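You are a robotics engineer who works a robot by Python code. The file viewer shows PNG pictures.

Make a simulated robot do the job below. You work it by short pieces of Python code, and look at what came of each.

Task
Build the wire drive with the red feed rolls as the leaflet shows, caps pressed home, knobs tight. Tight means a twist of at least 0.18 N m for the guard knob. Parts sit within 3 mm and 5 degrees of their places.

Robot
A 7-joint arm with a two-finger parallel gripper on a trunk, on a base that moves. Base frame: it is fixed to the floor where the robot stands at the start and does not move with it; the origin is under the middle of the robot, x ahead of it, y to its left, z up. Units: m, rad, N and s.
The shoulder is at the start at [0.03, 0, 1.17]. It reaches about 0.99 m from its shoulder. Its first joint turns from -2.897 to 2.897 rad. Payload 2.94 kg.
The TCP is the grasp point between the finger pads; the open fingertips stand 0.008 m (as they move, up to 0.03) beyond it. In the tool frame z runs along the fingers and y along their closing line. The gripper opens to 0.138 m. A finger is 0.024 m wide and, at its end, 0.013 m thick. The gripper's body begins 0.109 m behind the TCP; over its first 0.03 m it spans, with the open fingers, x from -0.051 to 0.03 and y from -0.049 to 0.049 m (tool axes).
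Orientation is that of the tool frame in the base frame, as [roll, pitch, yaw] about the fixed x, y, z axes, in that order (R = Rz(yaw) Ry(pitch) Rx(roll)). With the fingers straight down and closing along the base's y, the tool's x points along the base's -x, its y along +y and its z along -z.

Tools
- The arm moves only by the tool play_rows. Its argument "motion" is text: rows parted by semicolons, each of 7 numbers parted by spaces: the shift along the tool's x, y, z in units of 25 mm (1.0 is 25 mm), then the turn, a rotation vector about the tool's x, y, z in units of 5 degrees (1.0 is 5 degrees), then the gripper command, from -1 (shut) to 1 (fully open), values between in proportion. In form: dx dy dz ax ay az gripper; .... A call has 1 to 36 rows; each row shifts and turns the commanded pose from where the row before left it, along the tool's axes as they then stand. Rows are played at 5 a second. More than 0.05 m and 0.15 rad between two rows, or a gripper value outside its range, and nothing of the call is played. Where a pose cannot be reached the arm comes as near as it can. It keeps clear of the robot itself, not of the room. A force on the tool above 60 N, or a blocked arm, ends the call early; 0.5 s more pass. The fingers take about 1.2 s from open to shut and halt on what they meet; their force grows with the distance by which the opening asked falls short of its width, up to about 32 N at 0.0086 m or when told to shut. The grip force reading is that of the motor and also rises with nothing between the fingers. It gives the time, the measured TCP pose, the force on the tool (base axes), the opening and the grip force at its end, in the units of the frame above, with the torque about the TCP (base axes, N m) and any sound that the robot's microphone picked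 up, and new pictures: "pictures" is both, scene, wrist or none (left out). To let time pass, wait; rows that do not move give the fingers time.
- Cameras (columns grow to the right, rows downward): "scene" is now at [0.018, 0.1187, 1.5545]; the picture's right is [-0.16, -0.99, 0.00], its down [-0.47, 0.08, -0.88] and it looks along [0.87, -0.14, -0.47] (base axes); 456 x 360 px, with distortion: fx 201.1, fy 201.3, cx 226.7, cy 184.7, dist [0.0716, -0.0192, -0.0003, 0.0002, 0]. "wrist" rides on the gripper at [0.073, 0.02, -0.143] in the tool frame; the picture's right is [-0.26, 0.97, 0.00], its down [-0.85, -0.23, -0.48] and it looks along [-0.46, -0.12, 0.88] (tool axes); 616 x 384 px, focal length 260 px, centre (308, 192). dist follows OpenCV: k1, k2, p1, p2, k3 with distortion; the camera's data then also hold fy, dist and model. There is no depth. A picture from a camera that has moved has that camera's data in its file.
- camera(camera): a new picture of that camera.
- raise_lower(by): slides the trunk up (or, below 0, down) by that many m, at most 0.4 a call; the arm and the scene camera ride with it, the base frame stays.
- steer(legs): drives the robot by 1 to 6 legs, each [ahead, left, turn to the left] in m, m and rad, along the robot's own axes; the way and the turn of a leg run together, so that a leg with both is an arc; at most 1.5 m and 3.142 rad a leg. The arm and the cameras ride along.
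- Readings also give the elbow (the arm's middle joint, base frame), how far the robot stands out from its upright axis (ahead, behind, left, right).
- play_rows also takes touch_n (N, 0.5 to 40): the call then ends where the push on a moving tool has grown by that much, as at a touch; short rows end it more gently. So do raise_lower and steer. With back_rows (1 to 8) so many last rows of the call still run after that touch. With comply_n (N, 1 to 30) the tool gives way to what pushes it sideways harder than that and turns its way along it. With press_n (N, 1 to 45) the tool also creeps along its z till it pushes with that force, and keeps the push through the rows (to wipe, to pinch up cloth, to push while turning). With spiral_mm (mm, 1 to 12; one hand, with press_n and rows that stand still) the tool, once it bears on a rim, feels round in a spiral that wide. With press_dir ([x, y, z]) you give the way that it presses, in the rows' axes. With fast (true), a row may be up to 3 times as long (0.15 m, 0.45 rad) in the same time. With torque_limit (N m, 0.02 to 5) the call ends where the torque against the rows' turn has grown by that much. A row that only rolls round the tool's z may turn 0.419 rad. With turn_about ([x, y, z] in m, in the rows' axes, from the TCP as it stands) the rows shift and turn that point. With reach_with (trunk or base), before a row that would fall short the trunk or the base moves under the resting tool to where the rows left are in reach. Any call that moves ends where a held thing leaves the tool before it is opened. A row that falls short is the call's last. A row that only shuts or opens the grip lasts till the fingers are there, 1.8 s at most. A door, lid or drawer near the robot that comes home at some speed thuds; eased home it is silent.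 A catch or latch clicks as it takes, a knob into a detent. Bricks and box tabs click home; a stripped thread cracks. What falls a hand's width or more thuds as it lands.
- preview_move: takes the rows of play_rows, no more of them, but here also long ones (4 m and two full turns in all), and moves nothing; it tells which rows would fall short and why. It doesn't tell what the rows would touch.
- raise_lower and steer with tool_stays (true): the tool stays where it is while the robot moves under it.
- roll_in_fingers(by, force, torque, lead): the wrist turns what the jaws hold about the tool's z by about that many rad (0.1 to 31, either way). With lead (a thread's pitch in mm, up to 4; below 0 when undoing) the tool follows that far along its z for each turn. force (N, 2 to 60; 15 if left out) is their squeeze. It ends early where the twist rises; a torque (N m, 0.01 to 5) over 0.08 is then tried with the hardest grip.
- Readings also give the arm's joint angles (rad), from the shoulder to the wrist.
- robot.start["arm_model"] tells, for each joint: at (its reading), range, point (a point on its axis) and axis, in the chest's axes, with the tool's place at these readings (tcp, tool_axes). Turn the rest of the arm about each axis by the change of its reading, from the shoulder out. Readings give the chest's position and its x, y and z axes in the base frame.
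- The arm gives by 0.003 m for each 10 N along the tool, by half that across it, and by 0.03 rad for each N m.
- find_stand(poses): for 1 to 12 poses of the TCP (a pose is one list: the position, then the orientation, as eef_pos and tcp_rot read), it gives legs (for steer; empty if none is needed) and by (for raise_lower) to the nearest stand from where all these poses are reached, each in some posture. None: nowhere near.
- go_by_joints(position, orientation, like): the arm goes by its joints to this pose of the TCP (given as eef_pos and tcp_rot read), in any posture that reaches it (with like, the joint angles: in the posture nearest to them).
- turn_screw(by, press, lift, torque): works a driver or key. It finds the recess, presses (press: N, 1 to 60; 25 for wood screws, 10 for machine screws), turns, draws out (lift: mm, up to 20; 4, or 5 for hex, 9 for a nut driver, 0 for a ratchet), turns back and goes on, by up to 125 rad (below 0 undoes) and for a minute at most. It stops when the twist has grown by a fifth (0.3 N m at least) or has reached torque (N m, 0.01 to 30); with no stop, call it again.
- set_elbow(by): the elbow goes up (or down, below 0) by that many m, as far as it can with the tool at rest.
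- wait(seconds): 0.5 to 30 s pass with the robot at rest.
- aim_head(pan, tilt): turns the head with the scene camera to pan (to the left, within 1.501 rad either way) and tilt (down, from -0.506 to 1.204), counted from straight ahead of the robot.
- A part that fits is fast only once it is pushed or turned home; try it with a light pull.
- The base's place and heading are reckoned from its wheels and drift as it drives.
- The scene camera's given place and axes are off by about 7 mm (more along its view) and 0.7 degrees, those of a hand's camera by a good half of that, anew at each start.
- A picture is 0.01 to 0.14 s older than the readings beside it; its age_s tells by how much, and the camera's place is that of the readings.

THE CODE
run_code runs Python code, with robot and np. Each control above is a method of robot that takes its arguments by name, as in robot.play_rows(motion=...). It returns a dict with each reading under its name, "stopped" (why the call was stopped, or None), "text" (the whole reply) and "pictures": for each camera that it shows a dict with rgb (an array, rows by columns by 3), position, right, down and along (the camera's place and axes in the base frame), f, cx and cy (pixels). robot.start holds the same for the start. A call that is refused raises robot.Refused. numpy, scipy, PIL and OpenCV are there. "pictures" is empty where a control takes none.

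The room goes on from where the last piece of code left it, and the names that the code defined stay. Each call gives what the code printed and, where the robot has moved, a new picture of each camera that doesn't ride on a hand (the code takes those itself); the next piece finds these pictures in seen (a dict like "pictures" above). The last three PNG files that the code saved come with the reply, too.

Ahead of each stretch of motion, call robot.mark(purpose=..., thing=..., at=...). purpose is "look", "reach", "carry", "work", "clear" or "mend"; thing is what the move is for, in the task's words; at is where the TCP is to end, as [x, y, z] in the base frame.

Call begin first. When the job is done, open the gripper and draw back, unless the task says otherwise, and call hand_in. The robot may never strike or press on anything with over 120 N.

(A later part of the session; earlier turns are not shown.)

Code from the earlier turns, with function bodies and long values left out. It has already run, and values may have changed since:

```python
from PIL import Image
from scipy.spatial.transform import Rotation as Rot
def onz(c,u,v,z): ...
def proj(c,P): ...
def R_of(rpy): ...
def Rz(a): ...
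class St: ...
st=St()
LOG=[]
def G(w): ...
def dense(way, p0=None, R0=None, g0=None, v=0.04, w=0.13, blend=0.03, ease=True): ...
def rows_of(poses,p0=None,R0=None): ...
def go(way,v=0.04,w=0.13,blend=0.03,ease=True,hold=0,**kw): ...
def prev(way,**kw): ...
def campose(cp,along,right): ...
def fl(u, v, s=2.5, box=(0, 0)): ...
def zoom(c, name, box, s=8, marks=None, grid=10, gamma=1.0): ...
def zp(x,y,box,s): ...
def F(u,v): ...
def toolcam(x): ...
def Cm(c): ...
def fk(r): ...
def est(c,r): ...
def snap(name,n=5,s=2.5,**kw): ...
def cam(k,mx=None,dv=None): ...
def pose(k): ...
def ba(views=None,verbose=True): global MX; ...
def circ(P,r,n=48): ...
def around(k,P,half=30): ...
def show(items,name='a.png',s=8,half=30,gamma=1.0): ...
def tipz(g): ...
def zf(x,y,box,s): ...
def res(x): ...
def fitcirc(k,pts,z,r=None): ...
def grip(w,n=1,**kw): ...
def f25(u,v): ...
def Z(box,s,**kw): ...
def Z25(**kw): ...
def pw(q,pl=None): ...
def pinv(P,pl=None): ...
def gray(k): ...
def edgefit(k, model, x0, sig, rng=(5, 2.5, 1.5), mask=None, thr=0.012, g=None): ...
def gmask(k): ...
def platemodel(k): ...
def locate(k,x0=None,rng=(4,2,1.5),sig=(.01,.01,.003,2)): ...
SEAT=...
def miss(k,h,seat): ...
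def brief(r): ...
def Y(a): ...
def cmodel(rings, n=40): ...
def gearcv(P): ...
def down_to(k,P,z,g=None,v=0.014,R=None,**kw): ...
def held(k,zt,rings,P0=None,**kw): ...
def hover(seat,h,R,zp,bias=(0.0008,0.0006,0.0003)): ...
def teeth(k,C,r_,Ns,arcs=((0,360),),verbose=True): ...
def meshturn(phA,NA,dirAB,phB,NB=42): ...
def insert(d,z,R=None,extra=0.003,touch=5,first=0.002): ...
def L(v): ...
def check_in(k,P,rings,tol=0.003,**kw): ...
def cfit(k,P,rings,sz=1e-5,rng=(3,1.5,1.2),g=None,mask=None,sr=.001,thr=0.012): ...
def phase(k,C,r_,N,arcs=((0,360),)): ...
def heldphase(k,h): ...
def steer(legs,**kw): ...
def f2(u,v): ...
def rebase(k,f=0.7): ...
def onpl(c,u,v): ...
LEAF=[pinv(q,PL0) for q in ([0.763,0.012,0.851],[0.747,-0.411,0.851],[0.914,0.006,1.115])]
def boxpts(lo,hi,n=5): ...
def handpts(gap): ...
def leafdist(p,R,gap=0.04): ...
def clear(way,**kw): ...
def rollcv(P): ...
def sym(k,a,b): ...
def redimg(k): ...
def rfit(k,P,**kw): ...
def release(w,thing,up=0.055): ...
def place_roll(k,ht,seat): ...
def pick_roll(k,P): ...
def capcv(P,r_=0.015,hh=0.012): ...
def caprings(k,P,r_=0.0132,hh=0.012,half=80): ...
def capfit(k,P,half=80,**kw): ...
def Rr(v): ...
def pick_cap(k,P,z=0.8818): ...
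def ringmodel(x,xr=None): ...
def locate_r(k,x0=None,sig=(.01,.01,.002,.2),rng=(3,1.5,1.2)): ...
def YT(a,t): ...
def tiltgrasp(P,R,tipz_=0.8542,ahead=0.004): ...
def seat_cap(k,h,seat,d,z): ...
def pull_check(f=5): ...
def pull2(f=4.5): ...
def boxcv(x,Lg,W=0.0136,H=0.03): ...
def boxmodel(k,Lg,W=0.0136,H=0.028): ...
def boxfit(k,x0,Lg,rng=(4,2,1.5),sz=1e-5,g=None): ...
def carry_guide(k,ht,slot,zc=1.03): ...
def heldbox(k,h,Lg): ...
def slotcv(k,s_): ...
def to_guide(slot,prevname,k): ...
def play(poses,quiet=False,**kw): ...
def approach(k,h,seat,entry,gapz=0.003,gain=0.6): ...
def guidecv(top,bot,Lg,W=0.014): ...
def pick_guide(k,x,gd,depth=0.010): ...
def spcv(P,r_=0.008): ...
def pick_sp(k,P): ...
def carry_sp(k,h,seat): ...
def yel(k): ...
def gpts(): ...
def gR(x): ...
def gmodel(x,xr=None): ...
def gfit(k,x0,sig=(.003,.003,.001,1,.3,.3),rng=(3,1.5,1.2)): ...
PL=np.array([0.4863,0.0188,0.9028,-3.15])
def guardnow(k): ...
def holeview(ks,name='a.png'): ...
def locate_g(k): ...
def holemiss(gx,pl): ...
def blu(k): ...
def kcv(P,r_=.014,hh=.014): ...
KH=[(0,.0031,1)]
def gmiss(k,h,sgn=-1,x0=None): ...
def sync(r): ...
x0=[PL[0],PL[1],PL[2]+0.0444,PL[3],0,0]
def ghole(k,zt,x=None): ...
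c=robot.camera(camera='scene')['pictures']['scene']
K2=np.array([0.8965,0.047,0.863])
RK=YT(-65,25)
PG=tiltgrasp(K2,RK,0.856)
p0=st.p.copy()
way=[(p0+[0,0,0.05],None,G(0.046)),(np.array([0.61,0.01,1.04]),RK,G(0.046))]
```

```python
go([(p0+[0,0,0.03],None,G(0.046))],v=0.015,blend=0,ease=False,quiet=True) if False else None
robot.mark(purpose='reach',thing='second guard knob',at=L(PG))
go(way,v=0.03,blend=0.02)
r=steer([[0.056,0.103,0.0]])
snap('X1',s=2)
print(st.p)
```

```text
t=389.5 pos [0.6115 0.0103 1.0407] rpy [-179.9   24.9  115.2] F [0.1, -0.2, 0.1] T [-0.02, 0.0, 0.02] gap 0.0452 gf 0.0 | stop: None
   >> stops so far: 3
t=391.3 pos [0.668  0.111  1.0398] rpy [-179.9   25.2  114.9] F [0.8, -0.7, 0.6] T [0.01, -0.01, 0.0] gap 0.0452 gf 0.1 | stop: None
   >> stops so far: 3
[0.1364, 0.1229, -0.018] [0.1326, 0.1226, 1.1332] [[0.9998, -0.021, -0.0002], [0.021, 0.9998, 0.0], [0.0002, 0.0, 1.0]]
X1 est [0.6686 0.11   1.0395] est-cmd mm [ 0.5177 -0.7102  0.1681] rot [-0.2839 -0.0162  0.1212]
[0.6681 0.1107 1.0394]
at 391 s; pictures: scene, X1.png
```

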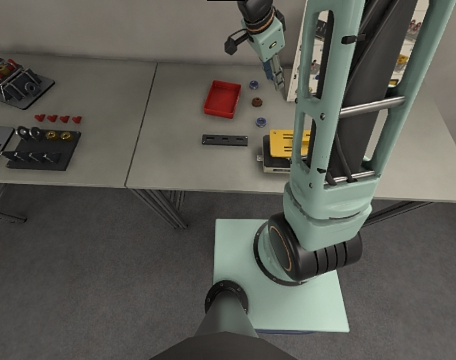

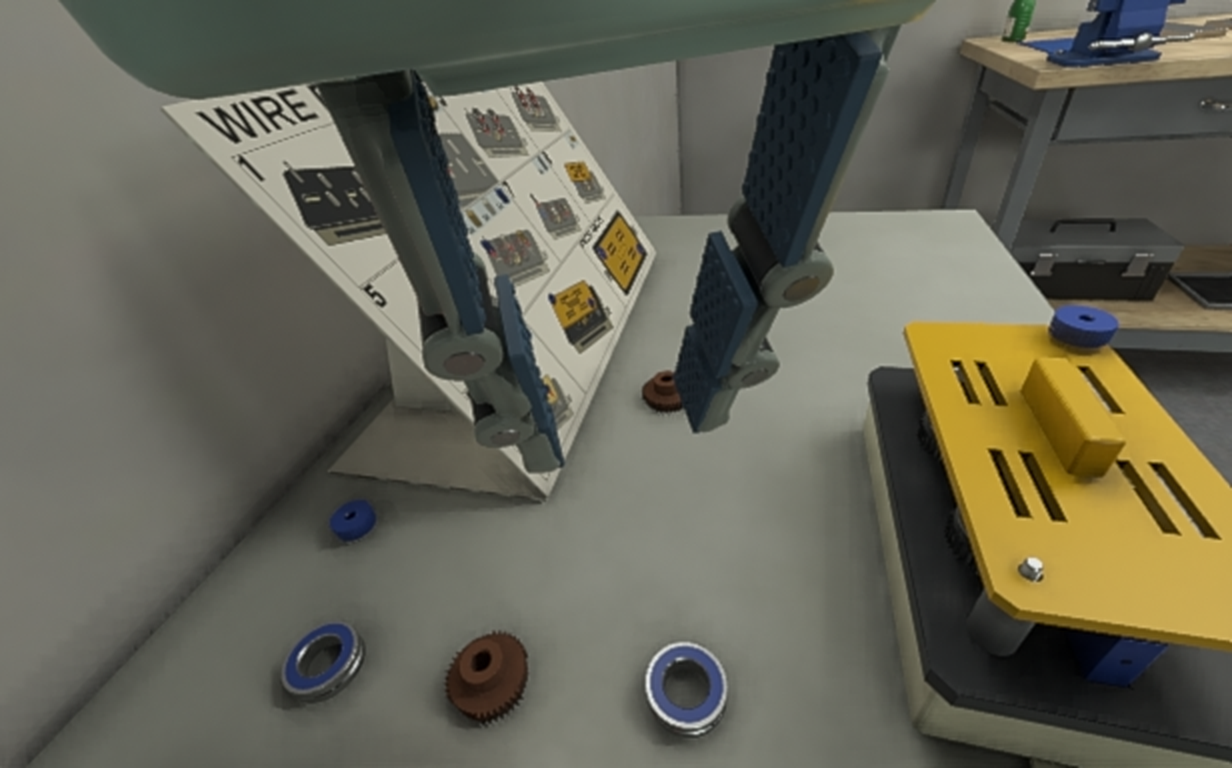

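```python
xg=gfit('X1',[PL[0],PL[1],PL[2]+0.044,PL[3],0,0],sig=(.004,.004,.0005,1,.2,.2),rng=(4,2,1.2))
q=onz(cam('X1'),*F(352.5/2-0.25,515/2-0.25),0.863); print(q)
K2=cfit('X1',q,KH)
A_,B_,C_=[pw(q) for q in LEAF]
im=zoom('X1','b.png',(0,0,616,384),2,marks=[proj(cam('X1'),np.linspace(A_,C_,10)),proj(cam('X1'),np.linspace(A_,B_,10)),proj(cam('X1'),np.linspace([0.98,-0.1,0.8485],[0.98,0.25,0.8485],10))],grid=0)
SL=pw([*SEAT['stL'],0.0505])
show([('X1',K2,[circ(K2,0.0135),circ(K2,0.003)]),('X1',SL,[circ(SL,0.003),circ(SL-[0,0,0.0065],0.003)]),('X1',pw([*SEAT['stR'],0.055]),[])],half=25,s=10)
```

```text
X1 guard [ 0.4857  0.0174  0.9466 -3.1359 -0.0237  0.4948] {'n': 325, 'inl': 285, 'med': 0.22682676952714997}
[0.8917 0.044  0.863 ]
X1 circle [ 0.8927  0.044   0.863  -0.0008] {'n': 38, 'inl': 36, 'med': 0.10841237874531606}
at 391 s; pictures: b.png, a.png
```

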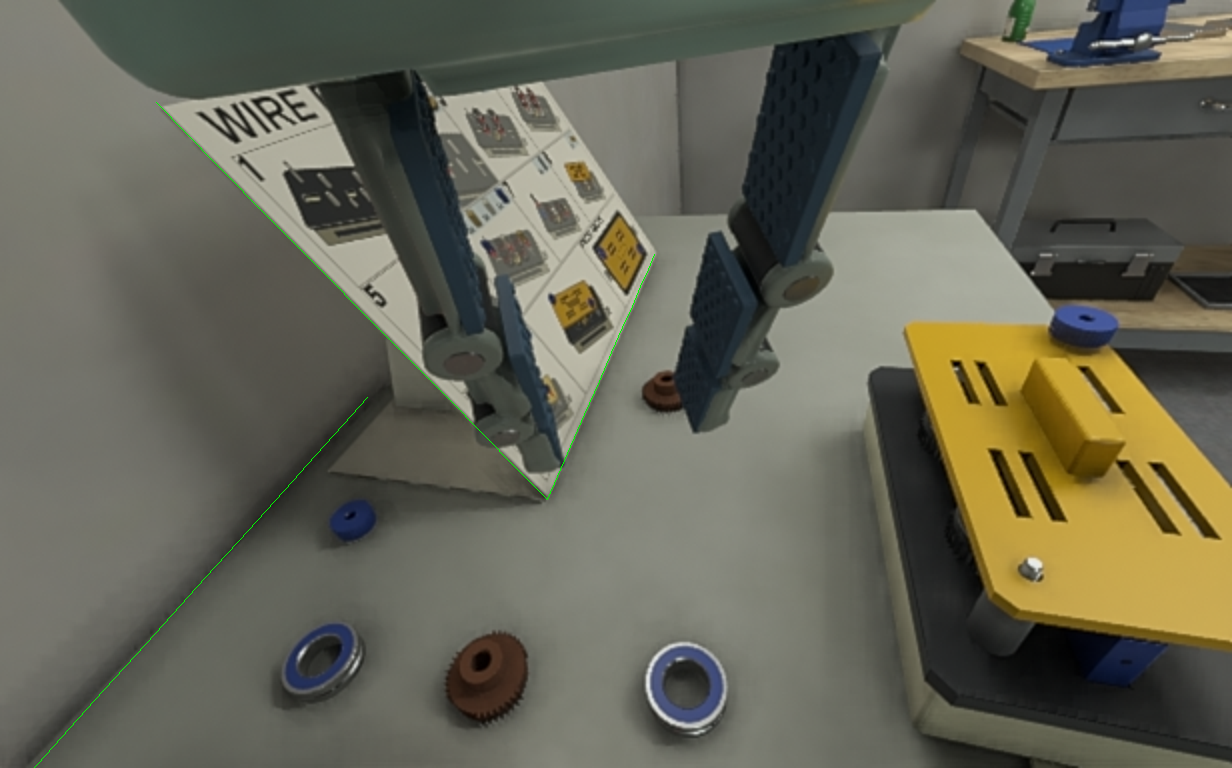

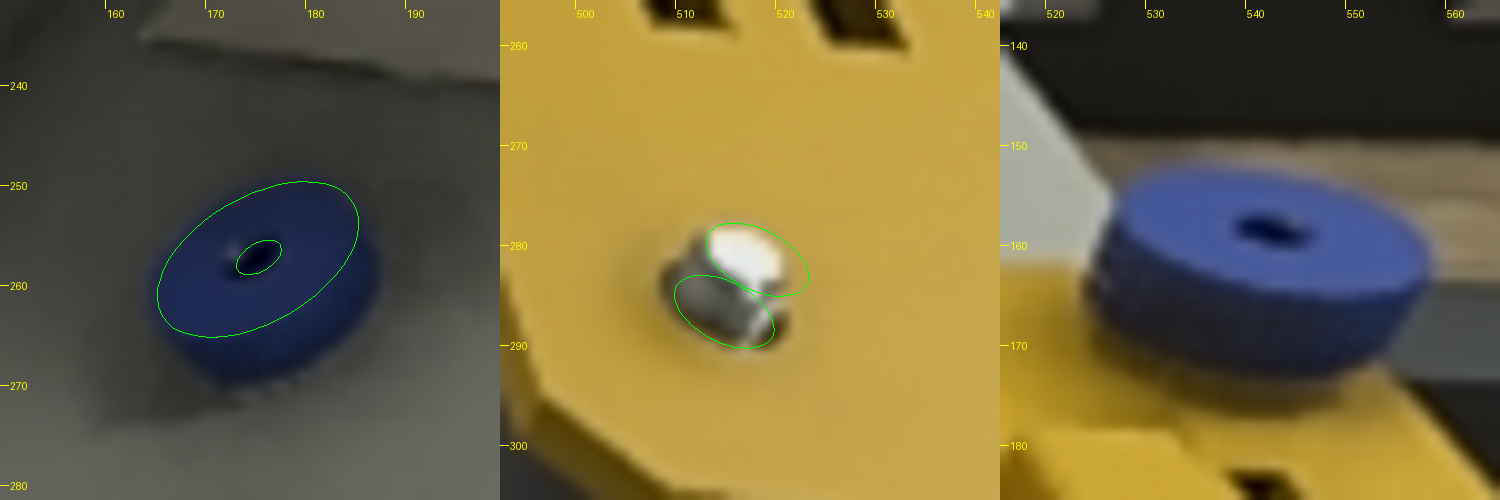

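```python
K2=np.array([0.8935,0.0445,0.863]); PG=tiltgrasp(K2,RK,0.856)
pre=PG-0.036*RK[:,2]
way=[(PG-0.075*RK[:,2]+[-0.015,0,0],RK,G(0.046)),(pre,RK,G(0.046))]
clear(way); prev(way)
robot.mark(purpose='reach',thing='second guard knob',at=L(PG))
go(way,v=0.03,blend=0.03)
snap('X2',s=2)
p_,R_=pose('X2'); q=cfit('X2',K2,KH); print(q-K2)
show([('X2',q,[circ(q,0.0135),circ(q,0.003)])],half=35,s=10,gamma=0.6)
```

```text
leaflet clearance min 0.037 end 0.041
every row is in reach
t=393.7 pos [0.8826 0.0659 0.9165] rpy [-179.9   25.3  115.1] F [-0.8, -0.1, -0.5] T [0.06, 0.02, 0.01] gap 0.0452 gf 0.1 | stop: None
   >> stops so far: 3
X2 est [0.8828 0.0645 0.9162] est-cmd mm [-0.6745 -1.5204  0.6555] rot [-0.3484 -0.0742  0.0555]
X2 circle [ 0.8934  0.0449  0.863  -0.0002] {'n': 40, 'inl': 40, 'med': 0.08554575369859616}
[-0.0001  0.0004 -0.    ]
at 394 s; pictures: scene, X2.png, a.png
```

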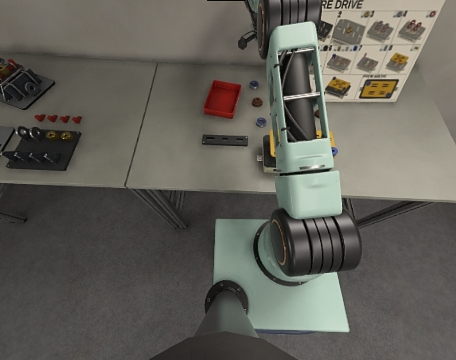

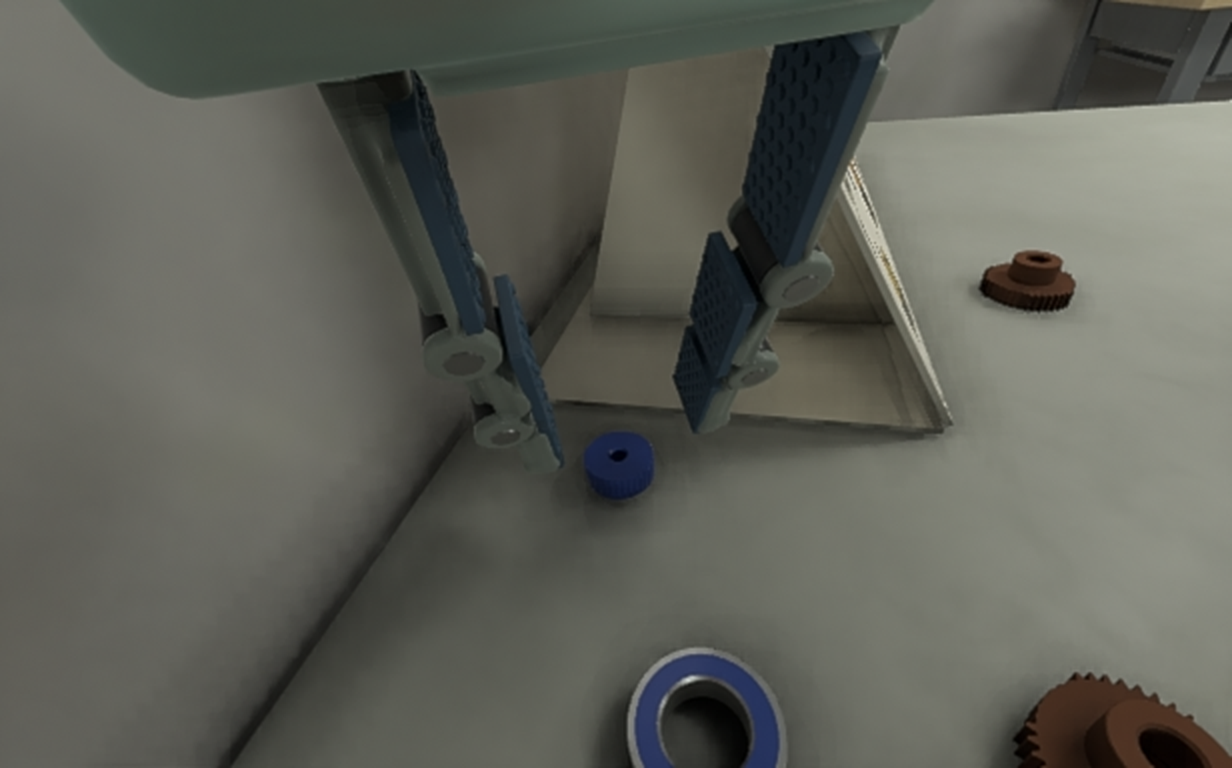

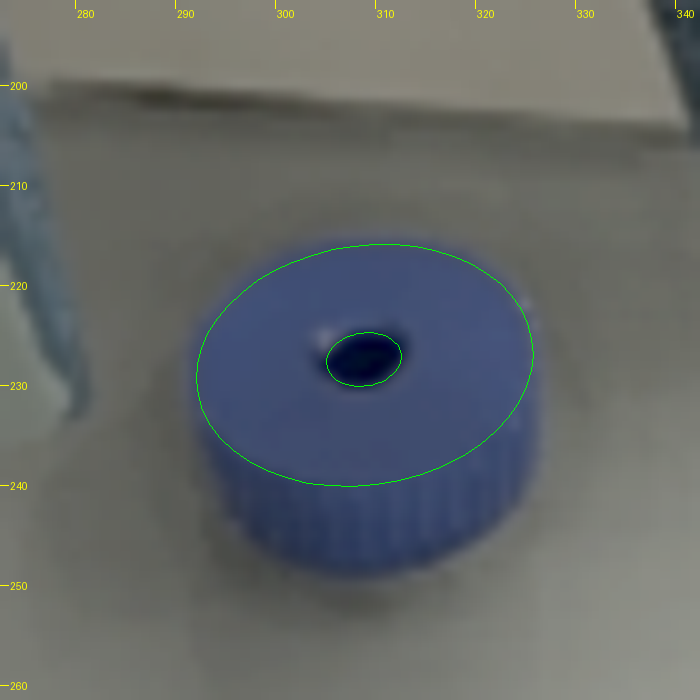

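```python
K2=q.copy(); PG=tiltgrasp(K2,RK,0.856); e=p_-st.p
tgt=PG-0.7*e
r=go([(tgt-0.015*RK[:,2],RK,G(0.042)),(tgt,RK,G(0.040))],v=0.012,blend=0.004,touch_n=5)
snap('X3',s=0); p_,R_=pose('X3'); q=cfit('X3',K2,KH); print('knob',q,'in tool',R_.T@(q-p_),'wanted',RK.T@(K2-PG), 'tcp',p_-PG)
show([('X3',q,[circ(q,0.014),circ(q,0.003)])],half=60,s=7,gamma=0.6)
```

```text
t=395.5 pos [0.8908 0.0531 0.8828] rpy [-179.9   25.3  115.2] F [0.4, -0.3, 0.0] T [0.0, 0.01, 0.01] gap 0.0403 gf 0.0 | stop: None
   >> stops so far: 3
X3 est [0.8906 0.0516 0.8819] est-cmd mm [ 0.3991 -2.0676 -0.5842] rot [-0.3266  0.0742  0.1453]
X3 circle [ 0.8938  0.0448  0.863  -0.0001] {'n': 40, 'inl': 38, 'med': 0.10690315917806659}
knob [0.8938 0.0448 0.863 ] in tool [0.0013 0.     0.0203] wanted [ 0.0007 -0.      0.0217] tcp [ 0.0009 -0.001  -0.001 ]
at 396 s; pictures: scene, a.png
```

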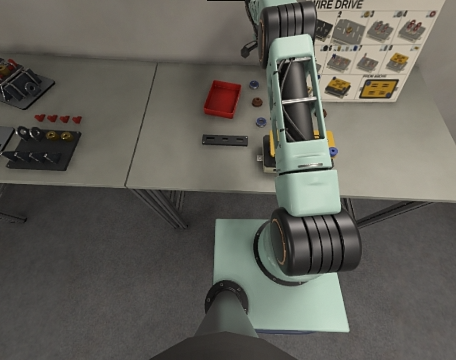

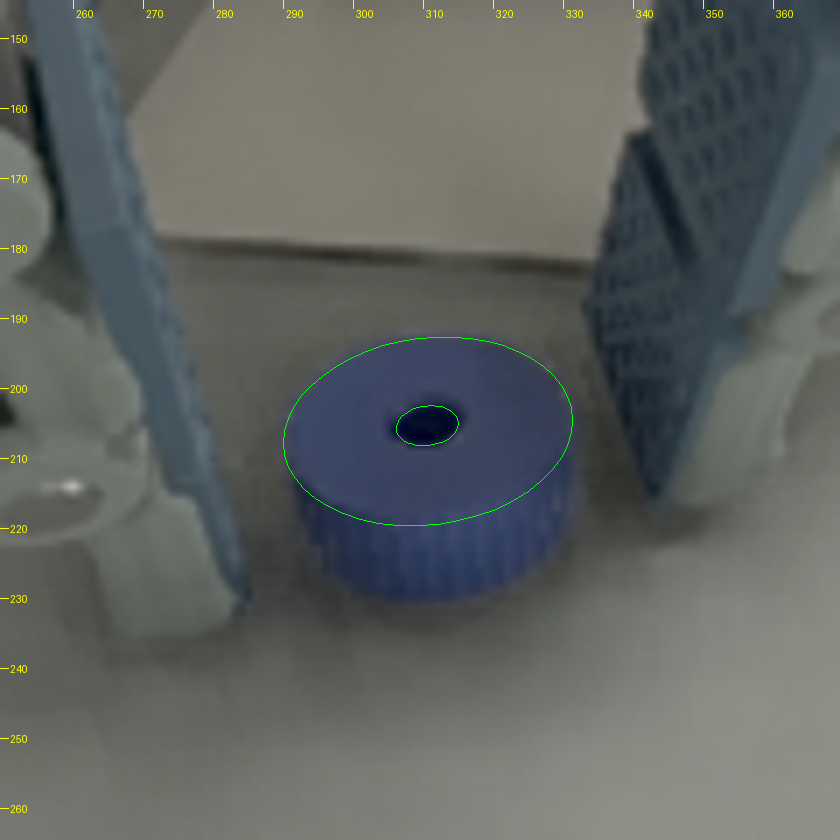

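```python
r=grip(0.020)
snap('X4',s=0); p_,R_=pose('X4'); q=cfit('X4',q,KH); ht=R_.T@(q-p_); print('knob',q,'in tool',ht); RG2=R_.copy()
show([('X4',q,[circ(q,0.014),circ(q,0.003),circ(q-[0,0,0.0105],0.014)])],half=45,s=9,gamma=0.6)
```

```text
t=396.6 pos [0.8908 0.0531 0.8827] rpy [-179.9   25.3  115.2] F [-0.1, 0.3, -0.5] T [0.02, -0.02, 0.02] gap 0.0278 gf 24.8 | stop: None
   >> mean force: [0.0, 0.0, 0.04]
   >> stops so far: 3
X4 est [0.8904 0.0516 0.8818] est-cmd mm [ 0.194  -2.0806 -0.6453] rot [-0.3365  0.116   0.1466]
X4 circle [ 0.8937  0.0448  0.863  -0.    ] {'n': 37, 'inl': 35, 'med': 0.1732964219339726}
knob [0.8937 0.0448 0.863 ] in tool [0.0012 0.0002 0.0202]
at 397 s; pictures: scene, a.png
```

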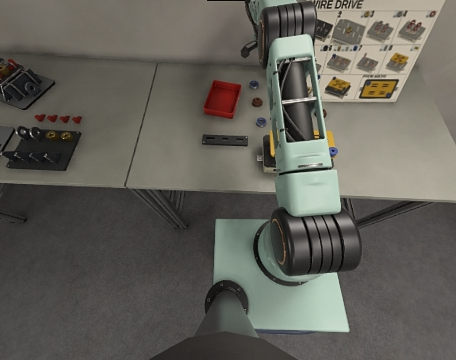

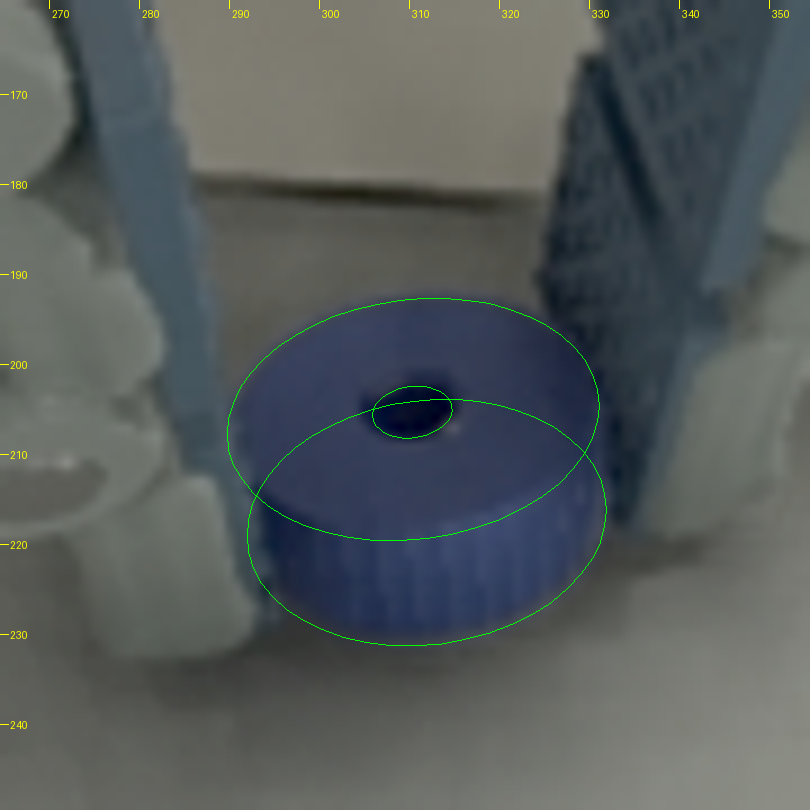

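```python
ax2=RG2.T@np.array([0,0,-1.]); h2=ht+0.0145*ax2; print(h2)
RS=Rz(-25)@RG2
SL=pw([*SEAT['stL'],0.0505])+[0,-0.0007,0]
hv=SL+[0,0,0.015]-RS@h2
p0=st.p.copy()
way=[(p0+[0,0.003,0.02],None,None),(p0+[-0.03,0.03,0.075],None,None),(np.array([0.72,0.105,1.02]),Rz(-12)@RG2,None),(hv+[0,0,0.018],RS,None),(hv,RS,None)]
clear(way); prev(way)
robot.mark(purpose='carry',thing='second guard knob',at=L(hv-[0,0,0.017]))
go(way,v=0.032,blend=0.02)
snap('X5',s=2); print(st.r['elbow'],st.r['joint angles'])
```

```text
[0.0074 0.0002 0.0333]
leaflet clearance min 0.031 end 0.253
every row is in reach
t=400.2 pos [0.5274 0.1057 1.0026] rpy [-179.6   25.6   90.5] F [0.0, -0.1, -0.4] T [-0.01, -0.02, -0.04] gap 0.0278 gf 25.1 | stop: None
   >> stops so far: 3
X5 est [0.5275 0.1051 1.0016] est-cmd mm [ 1.0352 -0.4522 -0.0228] rot [-0.32    0.0801  0.2025]
[0.2661, 0.1658, 1.4743] [-0.48, 0.227, -0.209, 2.157, -0.482, 0.942, 2.14]
at 400 s; pictures: scene, X5.png
```

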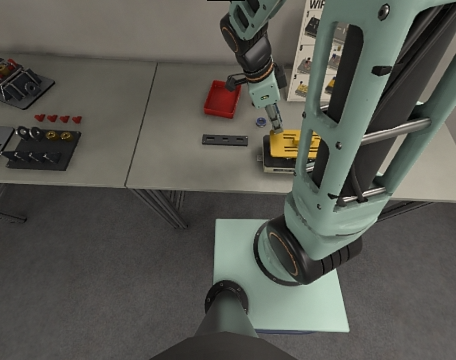

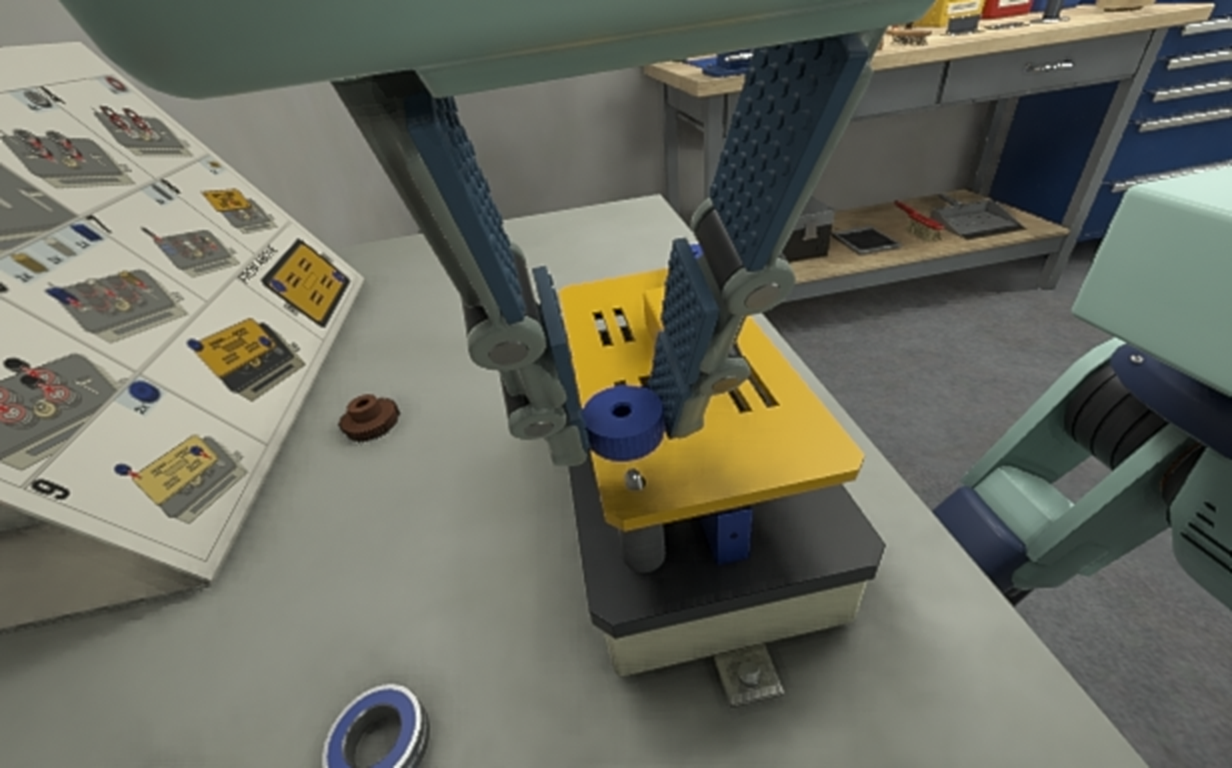

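```python
p_,R_=pose('X5')
q=cfit('X5',p_+R_@ht,KH); print('held now',R_.T@(q-p_),'was',ht)
dg,dp,z=gmiss('X5',h2,sgn=1)
print('axis tilt',np.degrees((R_@ax2)[:2]))
H=p_+R_@h2; Tg=H+dg-[0,0,z]; Tp=H+dp-[0,0,z]
show([('X5',Tg,[circ(Tg,0.003),circ(Tg-[0,0,0.0065],0.003),circ(q,0.014),circ(q,0.003)]),('X5',Tg,[circ(Tp,0.003),circ(Tp-[0,0,0.0065],0.003)]),('X5',Tg,[])],half=25,s=12,gamma=0.8)
Hc=st.p+st.R@h2-[0,0,0.017]
ps=[(Hc-(Rz(-a)@st.R)@h2,Rz(-a)@st.R,st.g) for a in np.arange(0,121,6)]
print(robot.preview_move(motion='; '.join(rows_of(ps)))['text'])
```

```text
X5 circle [ 0.5275  0.0974  0.9828 -0.0003] {'n': 40, 'inl': 40, 'med': 0.0629789394049011}
held now [0.0012 0.0001 0.0203] was [0.0012 0.0002 0.0202]
X5 guard [ 0.4856  0.0177  0.9477 -3.1153  0.1712  0.0416] {'n': 191, 'inl': 181, 'med': 0.12387757867667759}
  miss by guard [-1.61  0.22] by PL [-1.02  1.34] above stud top 15.0 tilt [ -0.15 -24.74]
axis tilt [-0.0795 -0.3201]
every row is in reach
at 400 s; pictures: scene, a.png
```

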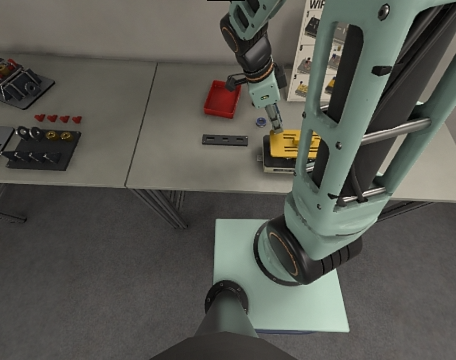

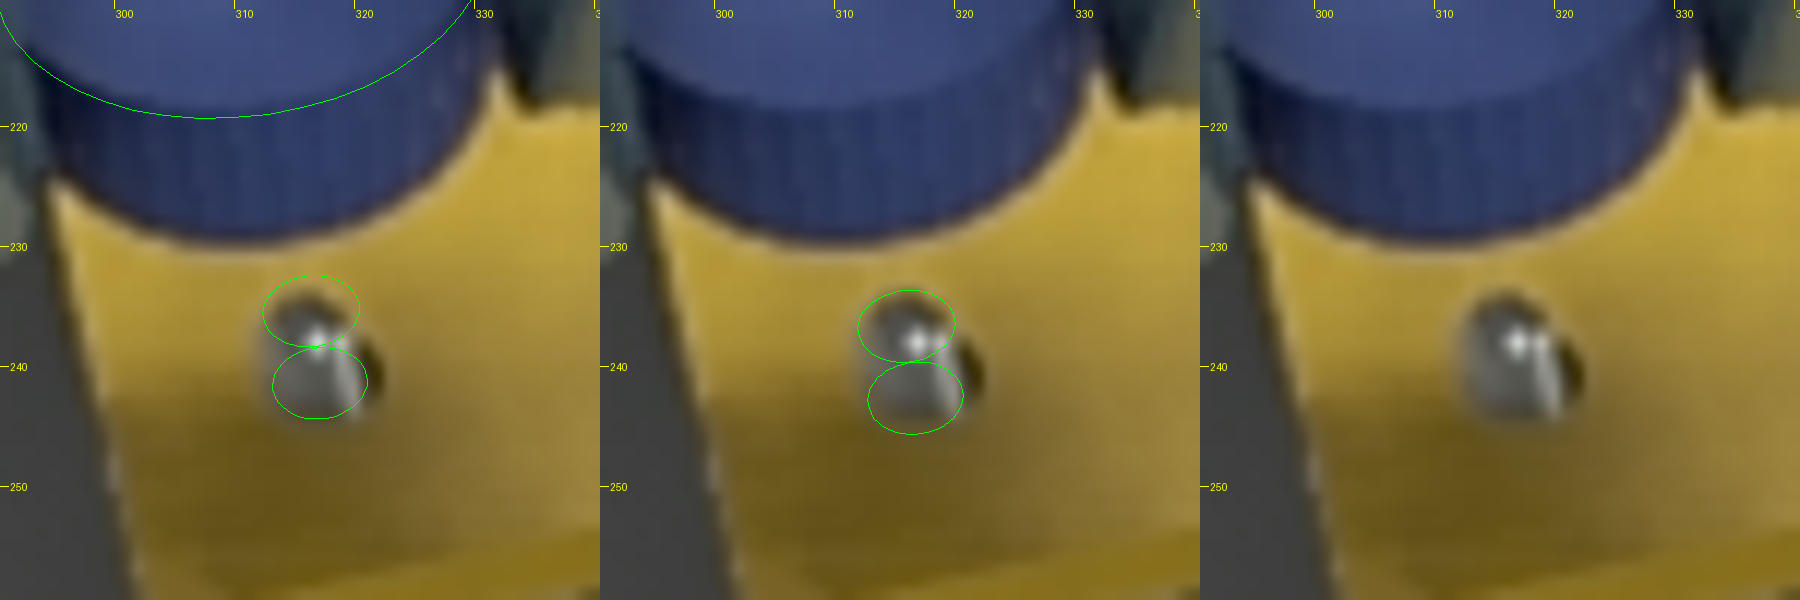

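```python
d=np.array([-0.00095,0.00055,0]); SL=H+d-[0,0,z]; print(SL)
dz=z-0.003
go([(st.p+d*0.8-[0,0,dz*0.4],None,None),(st.p+d*0.8-[0,0,dz],None,None)],v=0.006,blend=0,ease=False,quiet=True)
snap('X6',s=0); dg6,dp6,z6=gmiss('X6',h2,sgn=1); brief(st.r)
print('by guard + offset',(dg6+d-dg)*1000,'by pose',(dp6+d-dp)*1000)
p_,R_=pose('X6'); H=p_+R_@h2
show([('X6',SL,[circ(SL,0.002),circ(SL-[0,0,0.0065],0.003)]),('X6',SL,[])],half=30,s=12,gamma=0.8)
```

```text
[0.5266 0.0979 0.9533]
X6 est [0.5258 0.107  0.9906] est-cmd mm [0.1565 1.0275 0.9756] rot [-0.3188  0.1123  0.2537]
X6 guard [ 0.4853  0.018   0.9471 -3.04    0.0439  0.1359] {'n': 174, 'inl': 158, 'med': 0.1518998889108461}
  miss by guard [-0.28 -1.36] by PL [ 0.63 -0.58] above stud top 4.0 tilt [ -0.15 -24.73]
t=401.1 pos [0.526  0.1075 0.9916] rpy [-179.6   25.6   90.5] F [-0.3, -0.8, -0.3] T [0.01, 0.0, -0.01] gap 0.0278 gf 25.3 | stop: None
   >> stops so far: 3
by guard + offset [ 0.3844 -1.0288  0.    ] by pose [ 0.7006 -1.3705  0.    ]
at 401 s; pictures: scene, a.png
```

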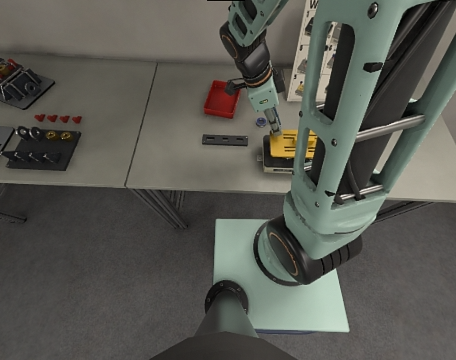

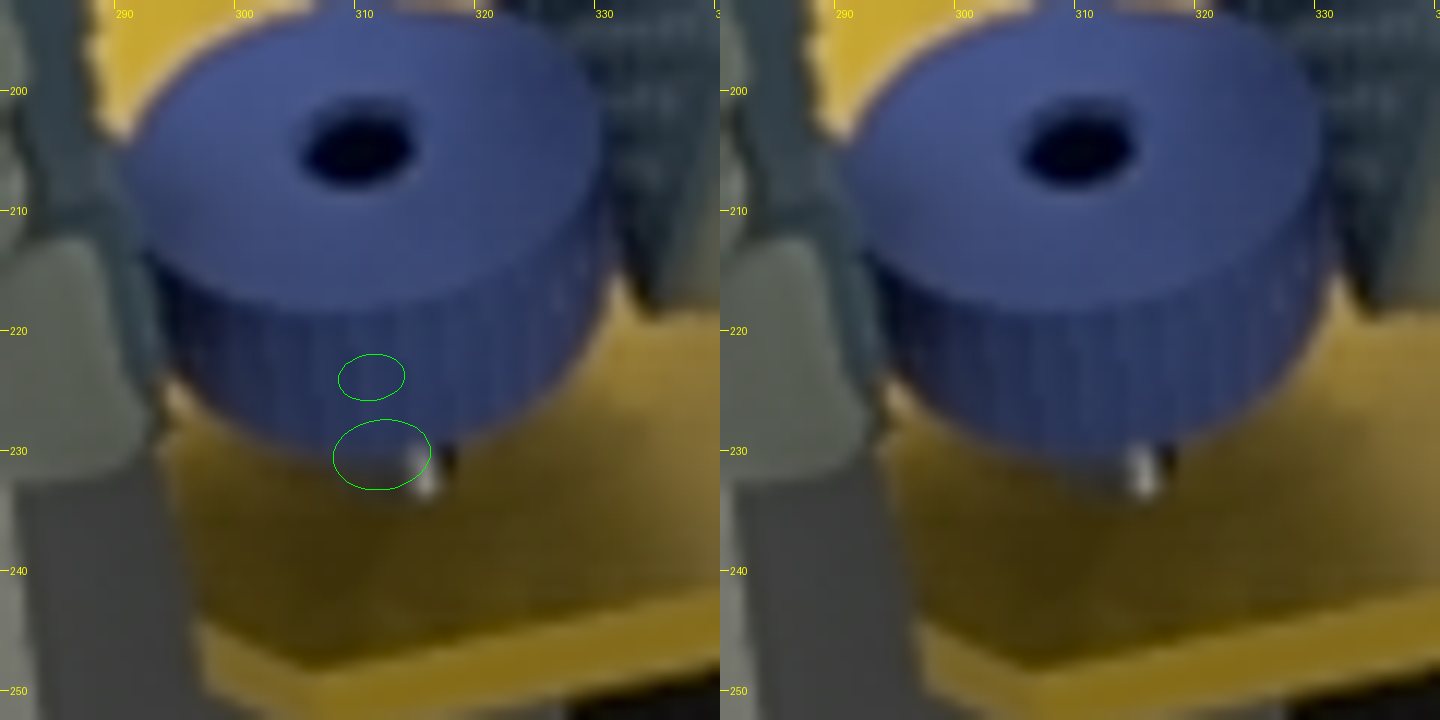

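```python
d6=np.array([0.00045,-0.00105,0])
r=insert(d6*0.9,z6,extra=0.006,touch=4,first=0.0015)
snap('X7',s=0); dg7,dp7,z7=gmiss('X7',h2,sgn=1)
print('by guard + offset',(dg7+d-dg)*1000,'by pose',(dp7+d-dp)*1000)
p_,R_=pose('X7'); q=cfit('X7',p_+R_@ht,KH); print('held now',R_.T@(q-p_),'was',ht)
show([('X6',p_+R_@ht,[]),('X7',p_+R_@ht,[circ(q,0.014),circ(q-[0,0,0.0105],0.014)])],half=45,s=8,gamma=0.7)
```

```text
t=402.2 pos [0.5263 0.1058 0.9872] rpy [-179.7   25.6   90.6] F [0.4, -0.2, 0.9] T [0.01, -0.02, 0.01] gap 0.0278 gf 25.0 | stop: stopped in row 3: the force on the tool changed by as much as was asked; the commanded pose now lies on the row's line, as far along as the tool got
   >> stops so far: 3
X7 est [0.526  0.1048 0.9868] est-cmd mm [-0.0532 -0.269  -0.1168] rot [-0.2999  0.0339  0.2424]
X7 guard [ 0.4857  0.0181  0.9466 -2.9963  0.0434  0.0302] {'n': 175, 'inl': 162, 'med': 0.12824437521574086}
  miss by guard [-0.24  1.08] by PL [0.4  1.65] above stud top 0.2 tilt [ -0.09 -24.72]
by guard + offset [0.427  1.4108 0.    ] by pose [0.4613 0.8601 0.    ]
X7 circle [ 0.526   0.0969  0.968  -0.0003] {'n': 40, 'inl': 40, 'med': 0.11490239123131857}
held now [0.001  0.     0.0203] was [0.0012 0.0002 0.0202]
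at 402 s; pictures: scene, a.png
```

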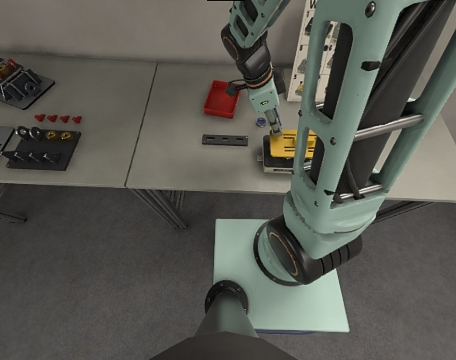

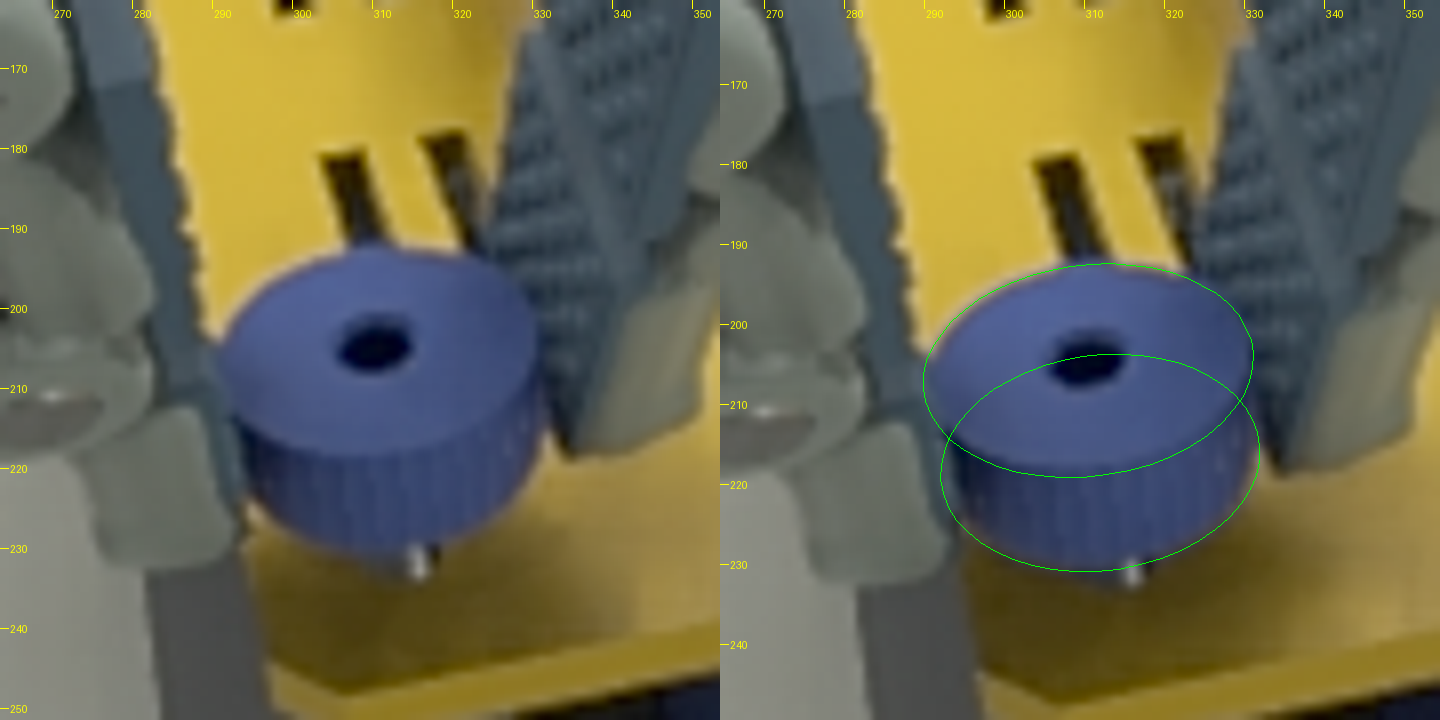

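```python
robot.mark(purpose='work',thing='second guard knob',at=L(st.p-[0,0,0.006]))
Hc=st.p+st.R@h2+np.array([0.00035,0.0006,0]); Rc=st.R.copy()
angs=[0,0,0,0]+list(np.cumsum([3,6,8,8,8,8,8,8,8,8,8,8,8,6,3]))
ps=[(Hc-(Rz(-a)@Rc)@h2,Rz(-a)@Rc,st.g) for a in angs]
vd=Rc.T@np.array([0,0,-1.])
r=play(ps,press_n=4,press_dir=L(vd),torque_limit=0.2)
print(r['joint angles'],r['elbow'],r['text'][-300:])
snap('X8',s=2); dg8,dp8,z8=gmiss('X8',h2,sgn=1)
p_,R_=pose('X8'); q=cfit('X8',p_+R_@ht,KH); print('held now',R_.T@(q-p_),'was',ht,'axis tilt',np.degrees((R_@ax2)[:2]))
show([('X8',p_+R_@ht,[circ(q,0.014),circ(q-[0,0,0.0105],0.014)]),('X8',p_+R_@ht,[])],half=45,s=8,gamma=0.7)
```

```text
t=406.4 pos [0.5329 0.0977 0.9849] rpy [-179.7   25.7  -15.6] F [-2.8, 6.2, 2.6] T [0.2, -0.02, -0.03] gap 0.0272 gf 20.0 | stop: None
   >> stops so far: 3
[-0.328, 0.555, -0.555, 1.796, 0.311, 1.34, 3.028] [0.3705, 0.169, 1.4219]  travel left (down, up): [-0.353, 0.1]
robot x, y, heading: [0.1366, 0.1233, -0.018]
stands out: [0.57, 0.283, 0.283, 0.283]
chest position: [0.1318, 0.1228, 1.1329]
chest axes: [[0.9998, -0.0209, 0.0005], [0.0209, 0.9998, -0.0007], [-0.0005, 0.0007, 1.0]]
head pan, tilt: [0.0, 1.15]
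stops so far: 3
X8 est [0.5328 0.0983 0.9843] est-cmd mm [0.3649 0.9404 0.0861] rot [ 0.101  -0.057  -0.0772]
X8 guard [ 0.484   0.0198  0.9466 -3.3957  0.3842  0.5587] {'n': 238, 'inl': 219, 'med': 0.2020266696305965}
  miss by guard [-0.55 -0.92] by PL [ 1.23 -1.72] above stud top -2.3 tilt [-23.76   7.1 ]
X8 circle [ 0.5267  0.1002  0.9655 -0.0002] {'n': 40, 'inl': 40, 'med': 0.07307075988744122}
held now [ 0.0024 -0.      0.0197] was [0.0012 0.0002 0.0202] axis tilt [-0.3293  0.2531]
at 406 s; pictures: scene, X8.png, a.png
```

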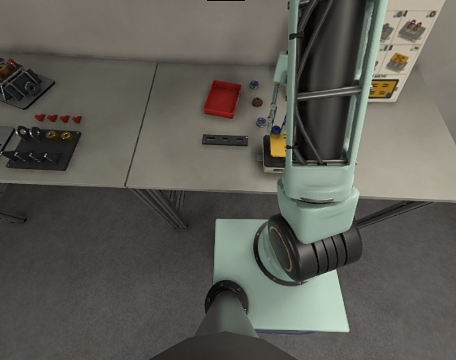

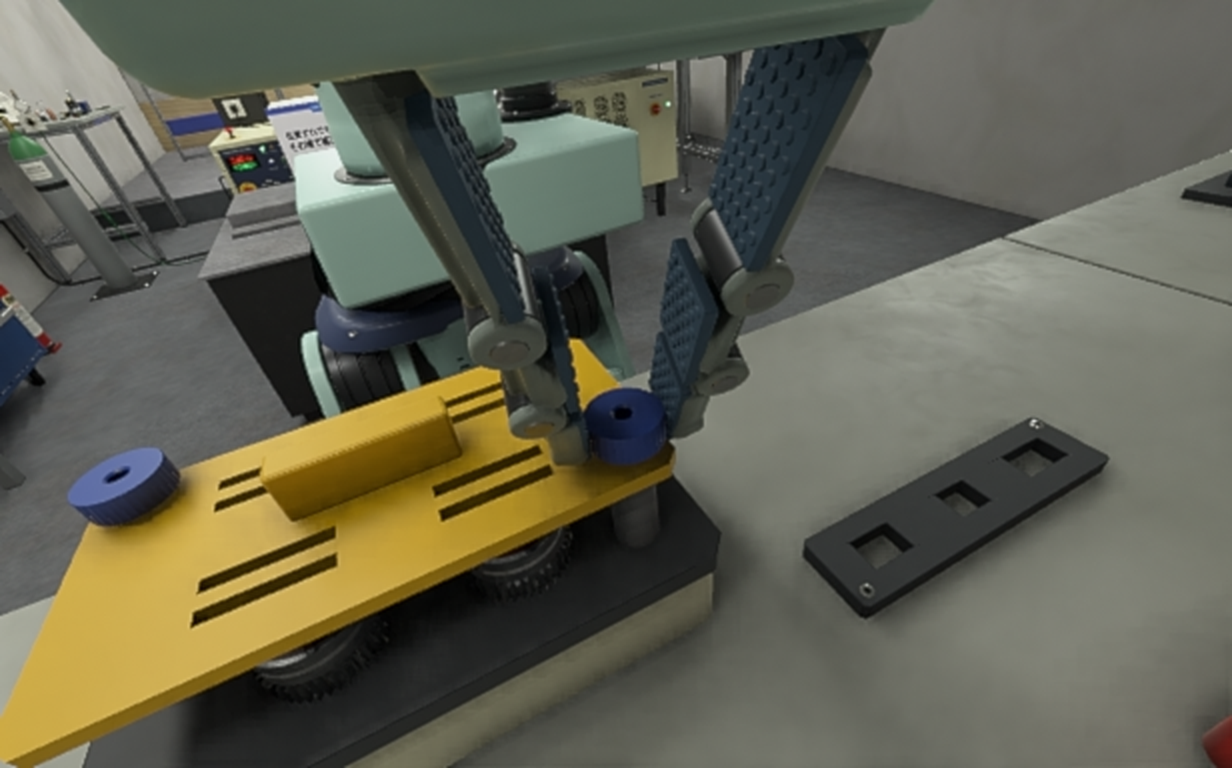

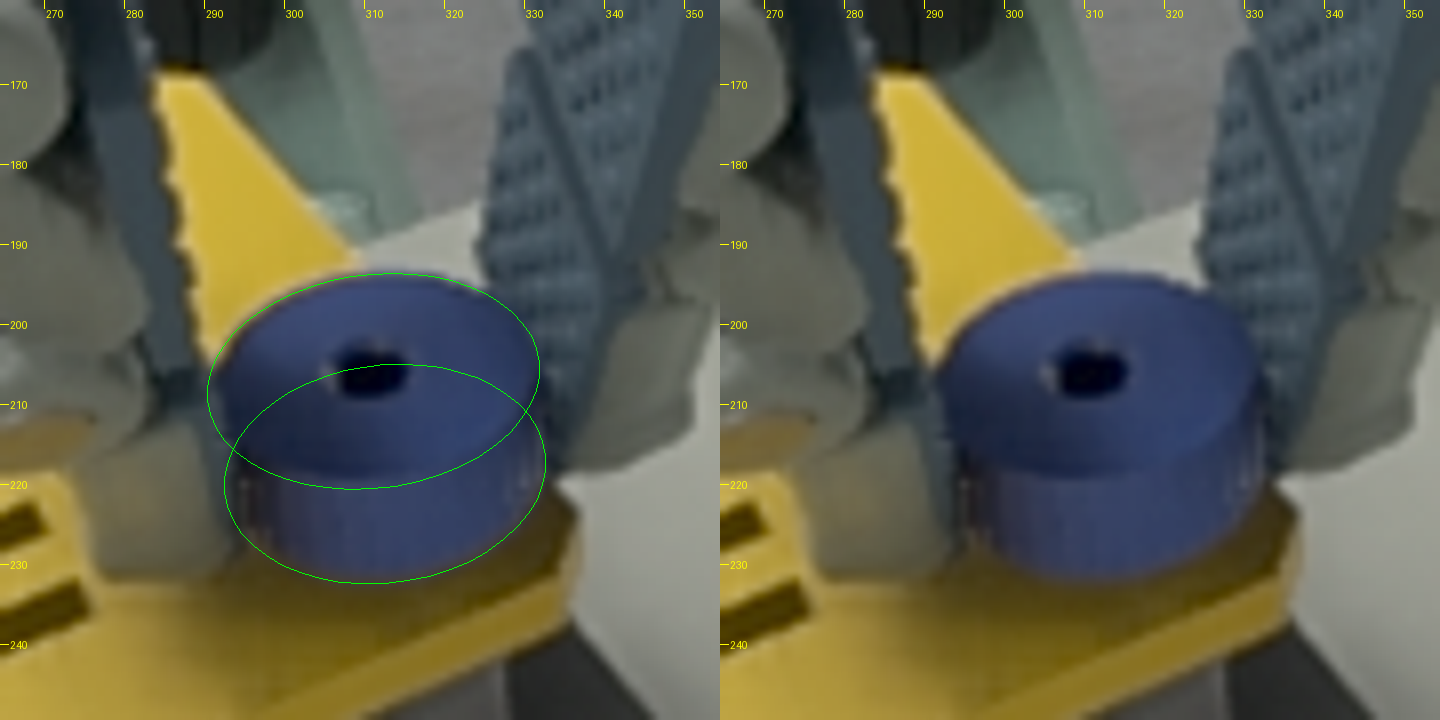

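```python
st.p=np.array([ps[-1][0][0],ps[-1][0][1],st.p[2]-0.0008]); st.R=ps[-1][1].copy()
print(st.p, st.r['eef_pos'])
KC=np.array([0.5268,0.0982,0.9655-0.005])      # middle of the wheel
c0=st.R.T@(KC-st.p); c1=np.array([0.0002,0,0.0245]); print(c0)
R0_=st.R.copy(); g=G(0.042)
rv=Rot.from_matrix(Y(-196).T@R0_).as_rotvec(); print(np.degrees(rv))
ps2=[(st.p.copy(),st.R.copy(),g)]
ss=np.array([0.05,0.14,0.25,0.37,0.49,0.61,0.73,0.84,0.93,1.0])
for s_ in ss:
    R=Y(-196+60*s_)@Rot.from_rotvec(rv*(1-s_)).as_matrix(); c=c0+(c1-c0)*s_
    ps2.append((KC-R@c,R,g))
pe,Re=ps2[-1][0],ps2[-1][1]
for a in np.cumsum([12,20,23,23,23,22,14,6]): ps2.append((pe,Re@Rz(-a),g))
print(robot.preview_move(motion='; '.join(rows_of(ps2)))['text'])
print(min((p+handpts(0.042)@R.T)[:,2].min() for p,R,_ in ps2))
```

```text
[0.5338 0.0961 0.9834] [0.5329, 0.0977, 0.9849]
[0.0032 0.     0.0238]
[  0.2115 -25.2559  -0.1982]
every row is in reach
0.9501435053333805
at 406 s; pictures: scene
```

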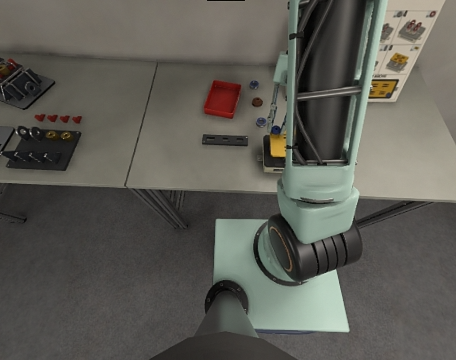

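```python
r=play(ps2)
print(r['joint angles'],r['elbow'])
snap('X9',s=2)
p_,R_=pose('X9'); xg=gfit('X9',x0); q=cfit('X9',np.array([0.5268,0.0982,0.9655]),KH); print('in tool',R_.T@(q-p_),'in guard',gR(xg).T@(q-xg[:3])*1000)
show([('X9',q,[circ(q,0.014),circ(q-[0,0,0.0105],0.014)]),('X9',q,[])],half=45,s=8,gamma=0.7)
```

```text
t=411.4 pos [0.5264 0.0972 0.9857] rpy [-179.7    0.  -172.9] F [-0.5, 0.2, -0.3] T [0.0, -0.01, 0.03] gap 0.0417 gf 0.0 | stop: None
   >> stops so far: 3
[-0.117, 0.171, -0.175, 2.194, 0.037, 0.778, -0.227] [0.2596, 0.121, 1.4837]
X9 est [0.5271 0.0963 0.9853] est-cmd mm [ 0.41   -1.7284  0.2996] rot [-0.242  -0.0583  0.1606]
X9 guard [ 0.4866  0.019   0.9477 -3.0303  0.4801 -0.3317] {'n': 350, 'inl': 336, 'med': 0.1408419731829496}
X9 circle [0.5279 0.0999 0.9655 0.0004] {'n': 40, 'inl': 31, 'med': 0.08151015931181019}
in tool [-0.0013  0.0035  0.0198] in guard [37.1362 83.0832 16.9284]
at 411 s; pictures: scene, X9.png, a.png
```

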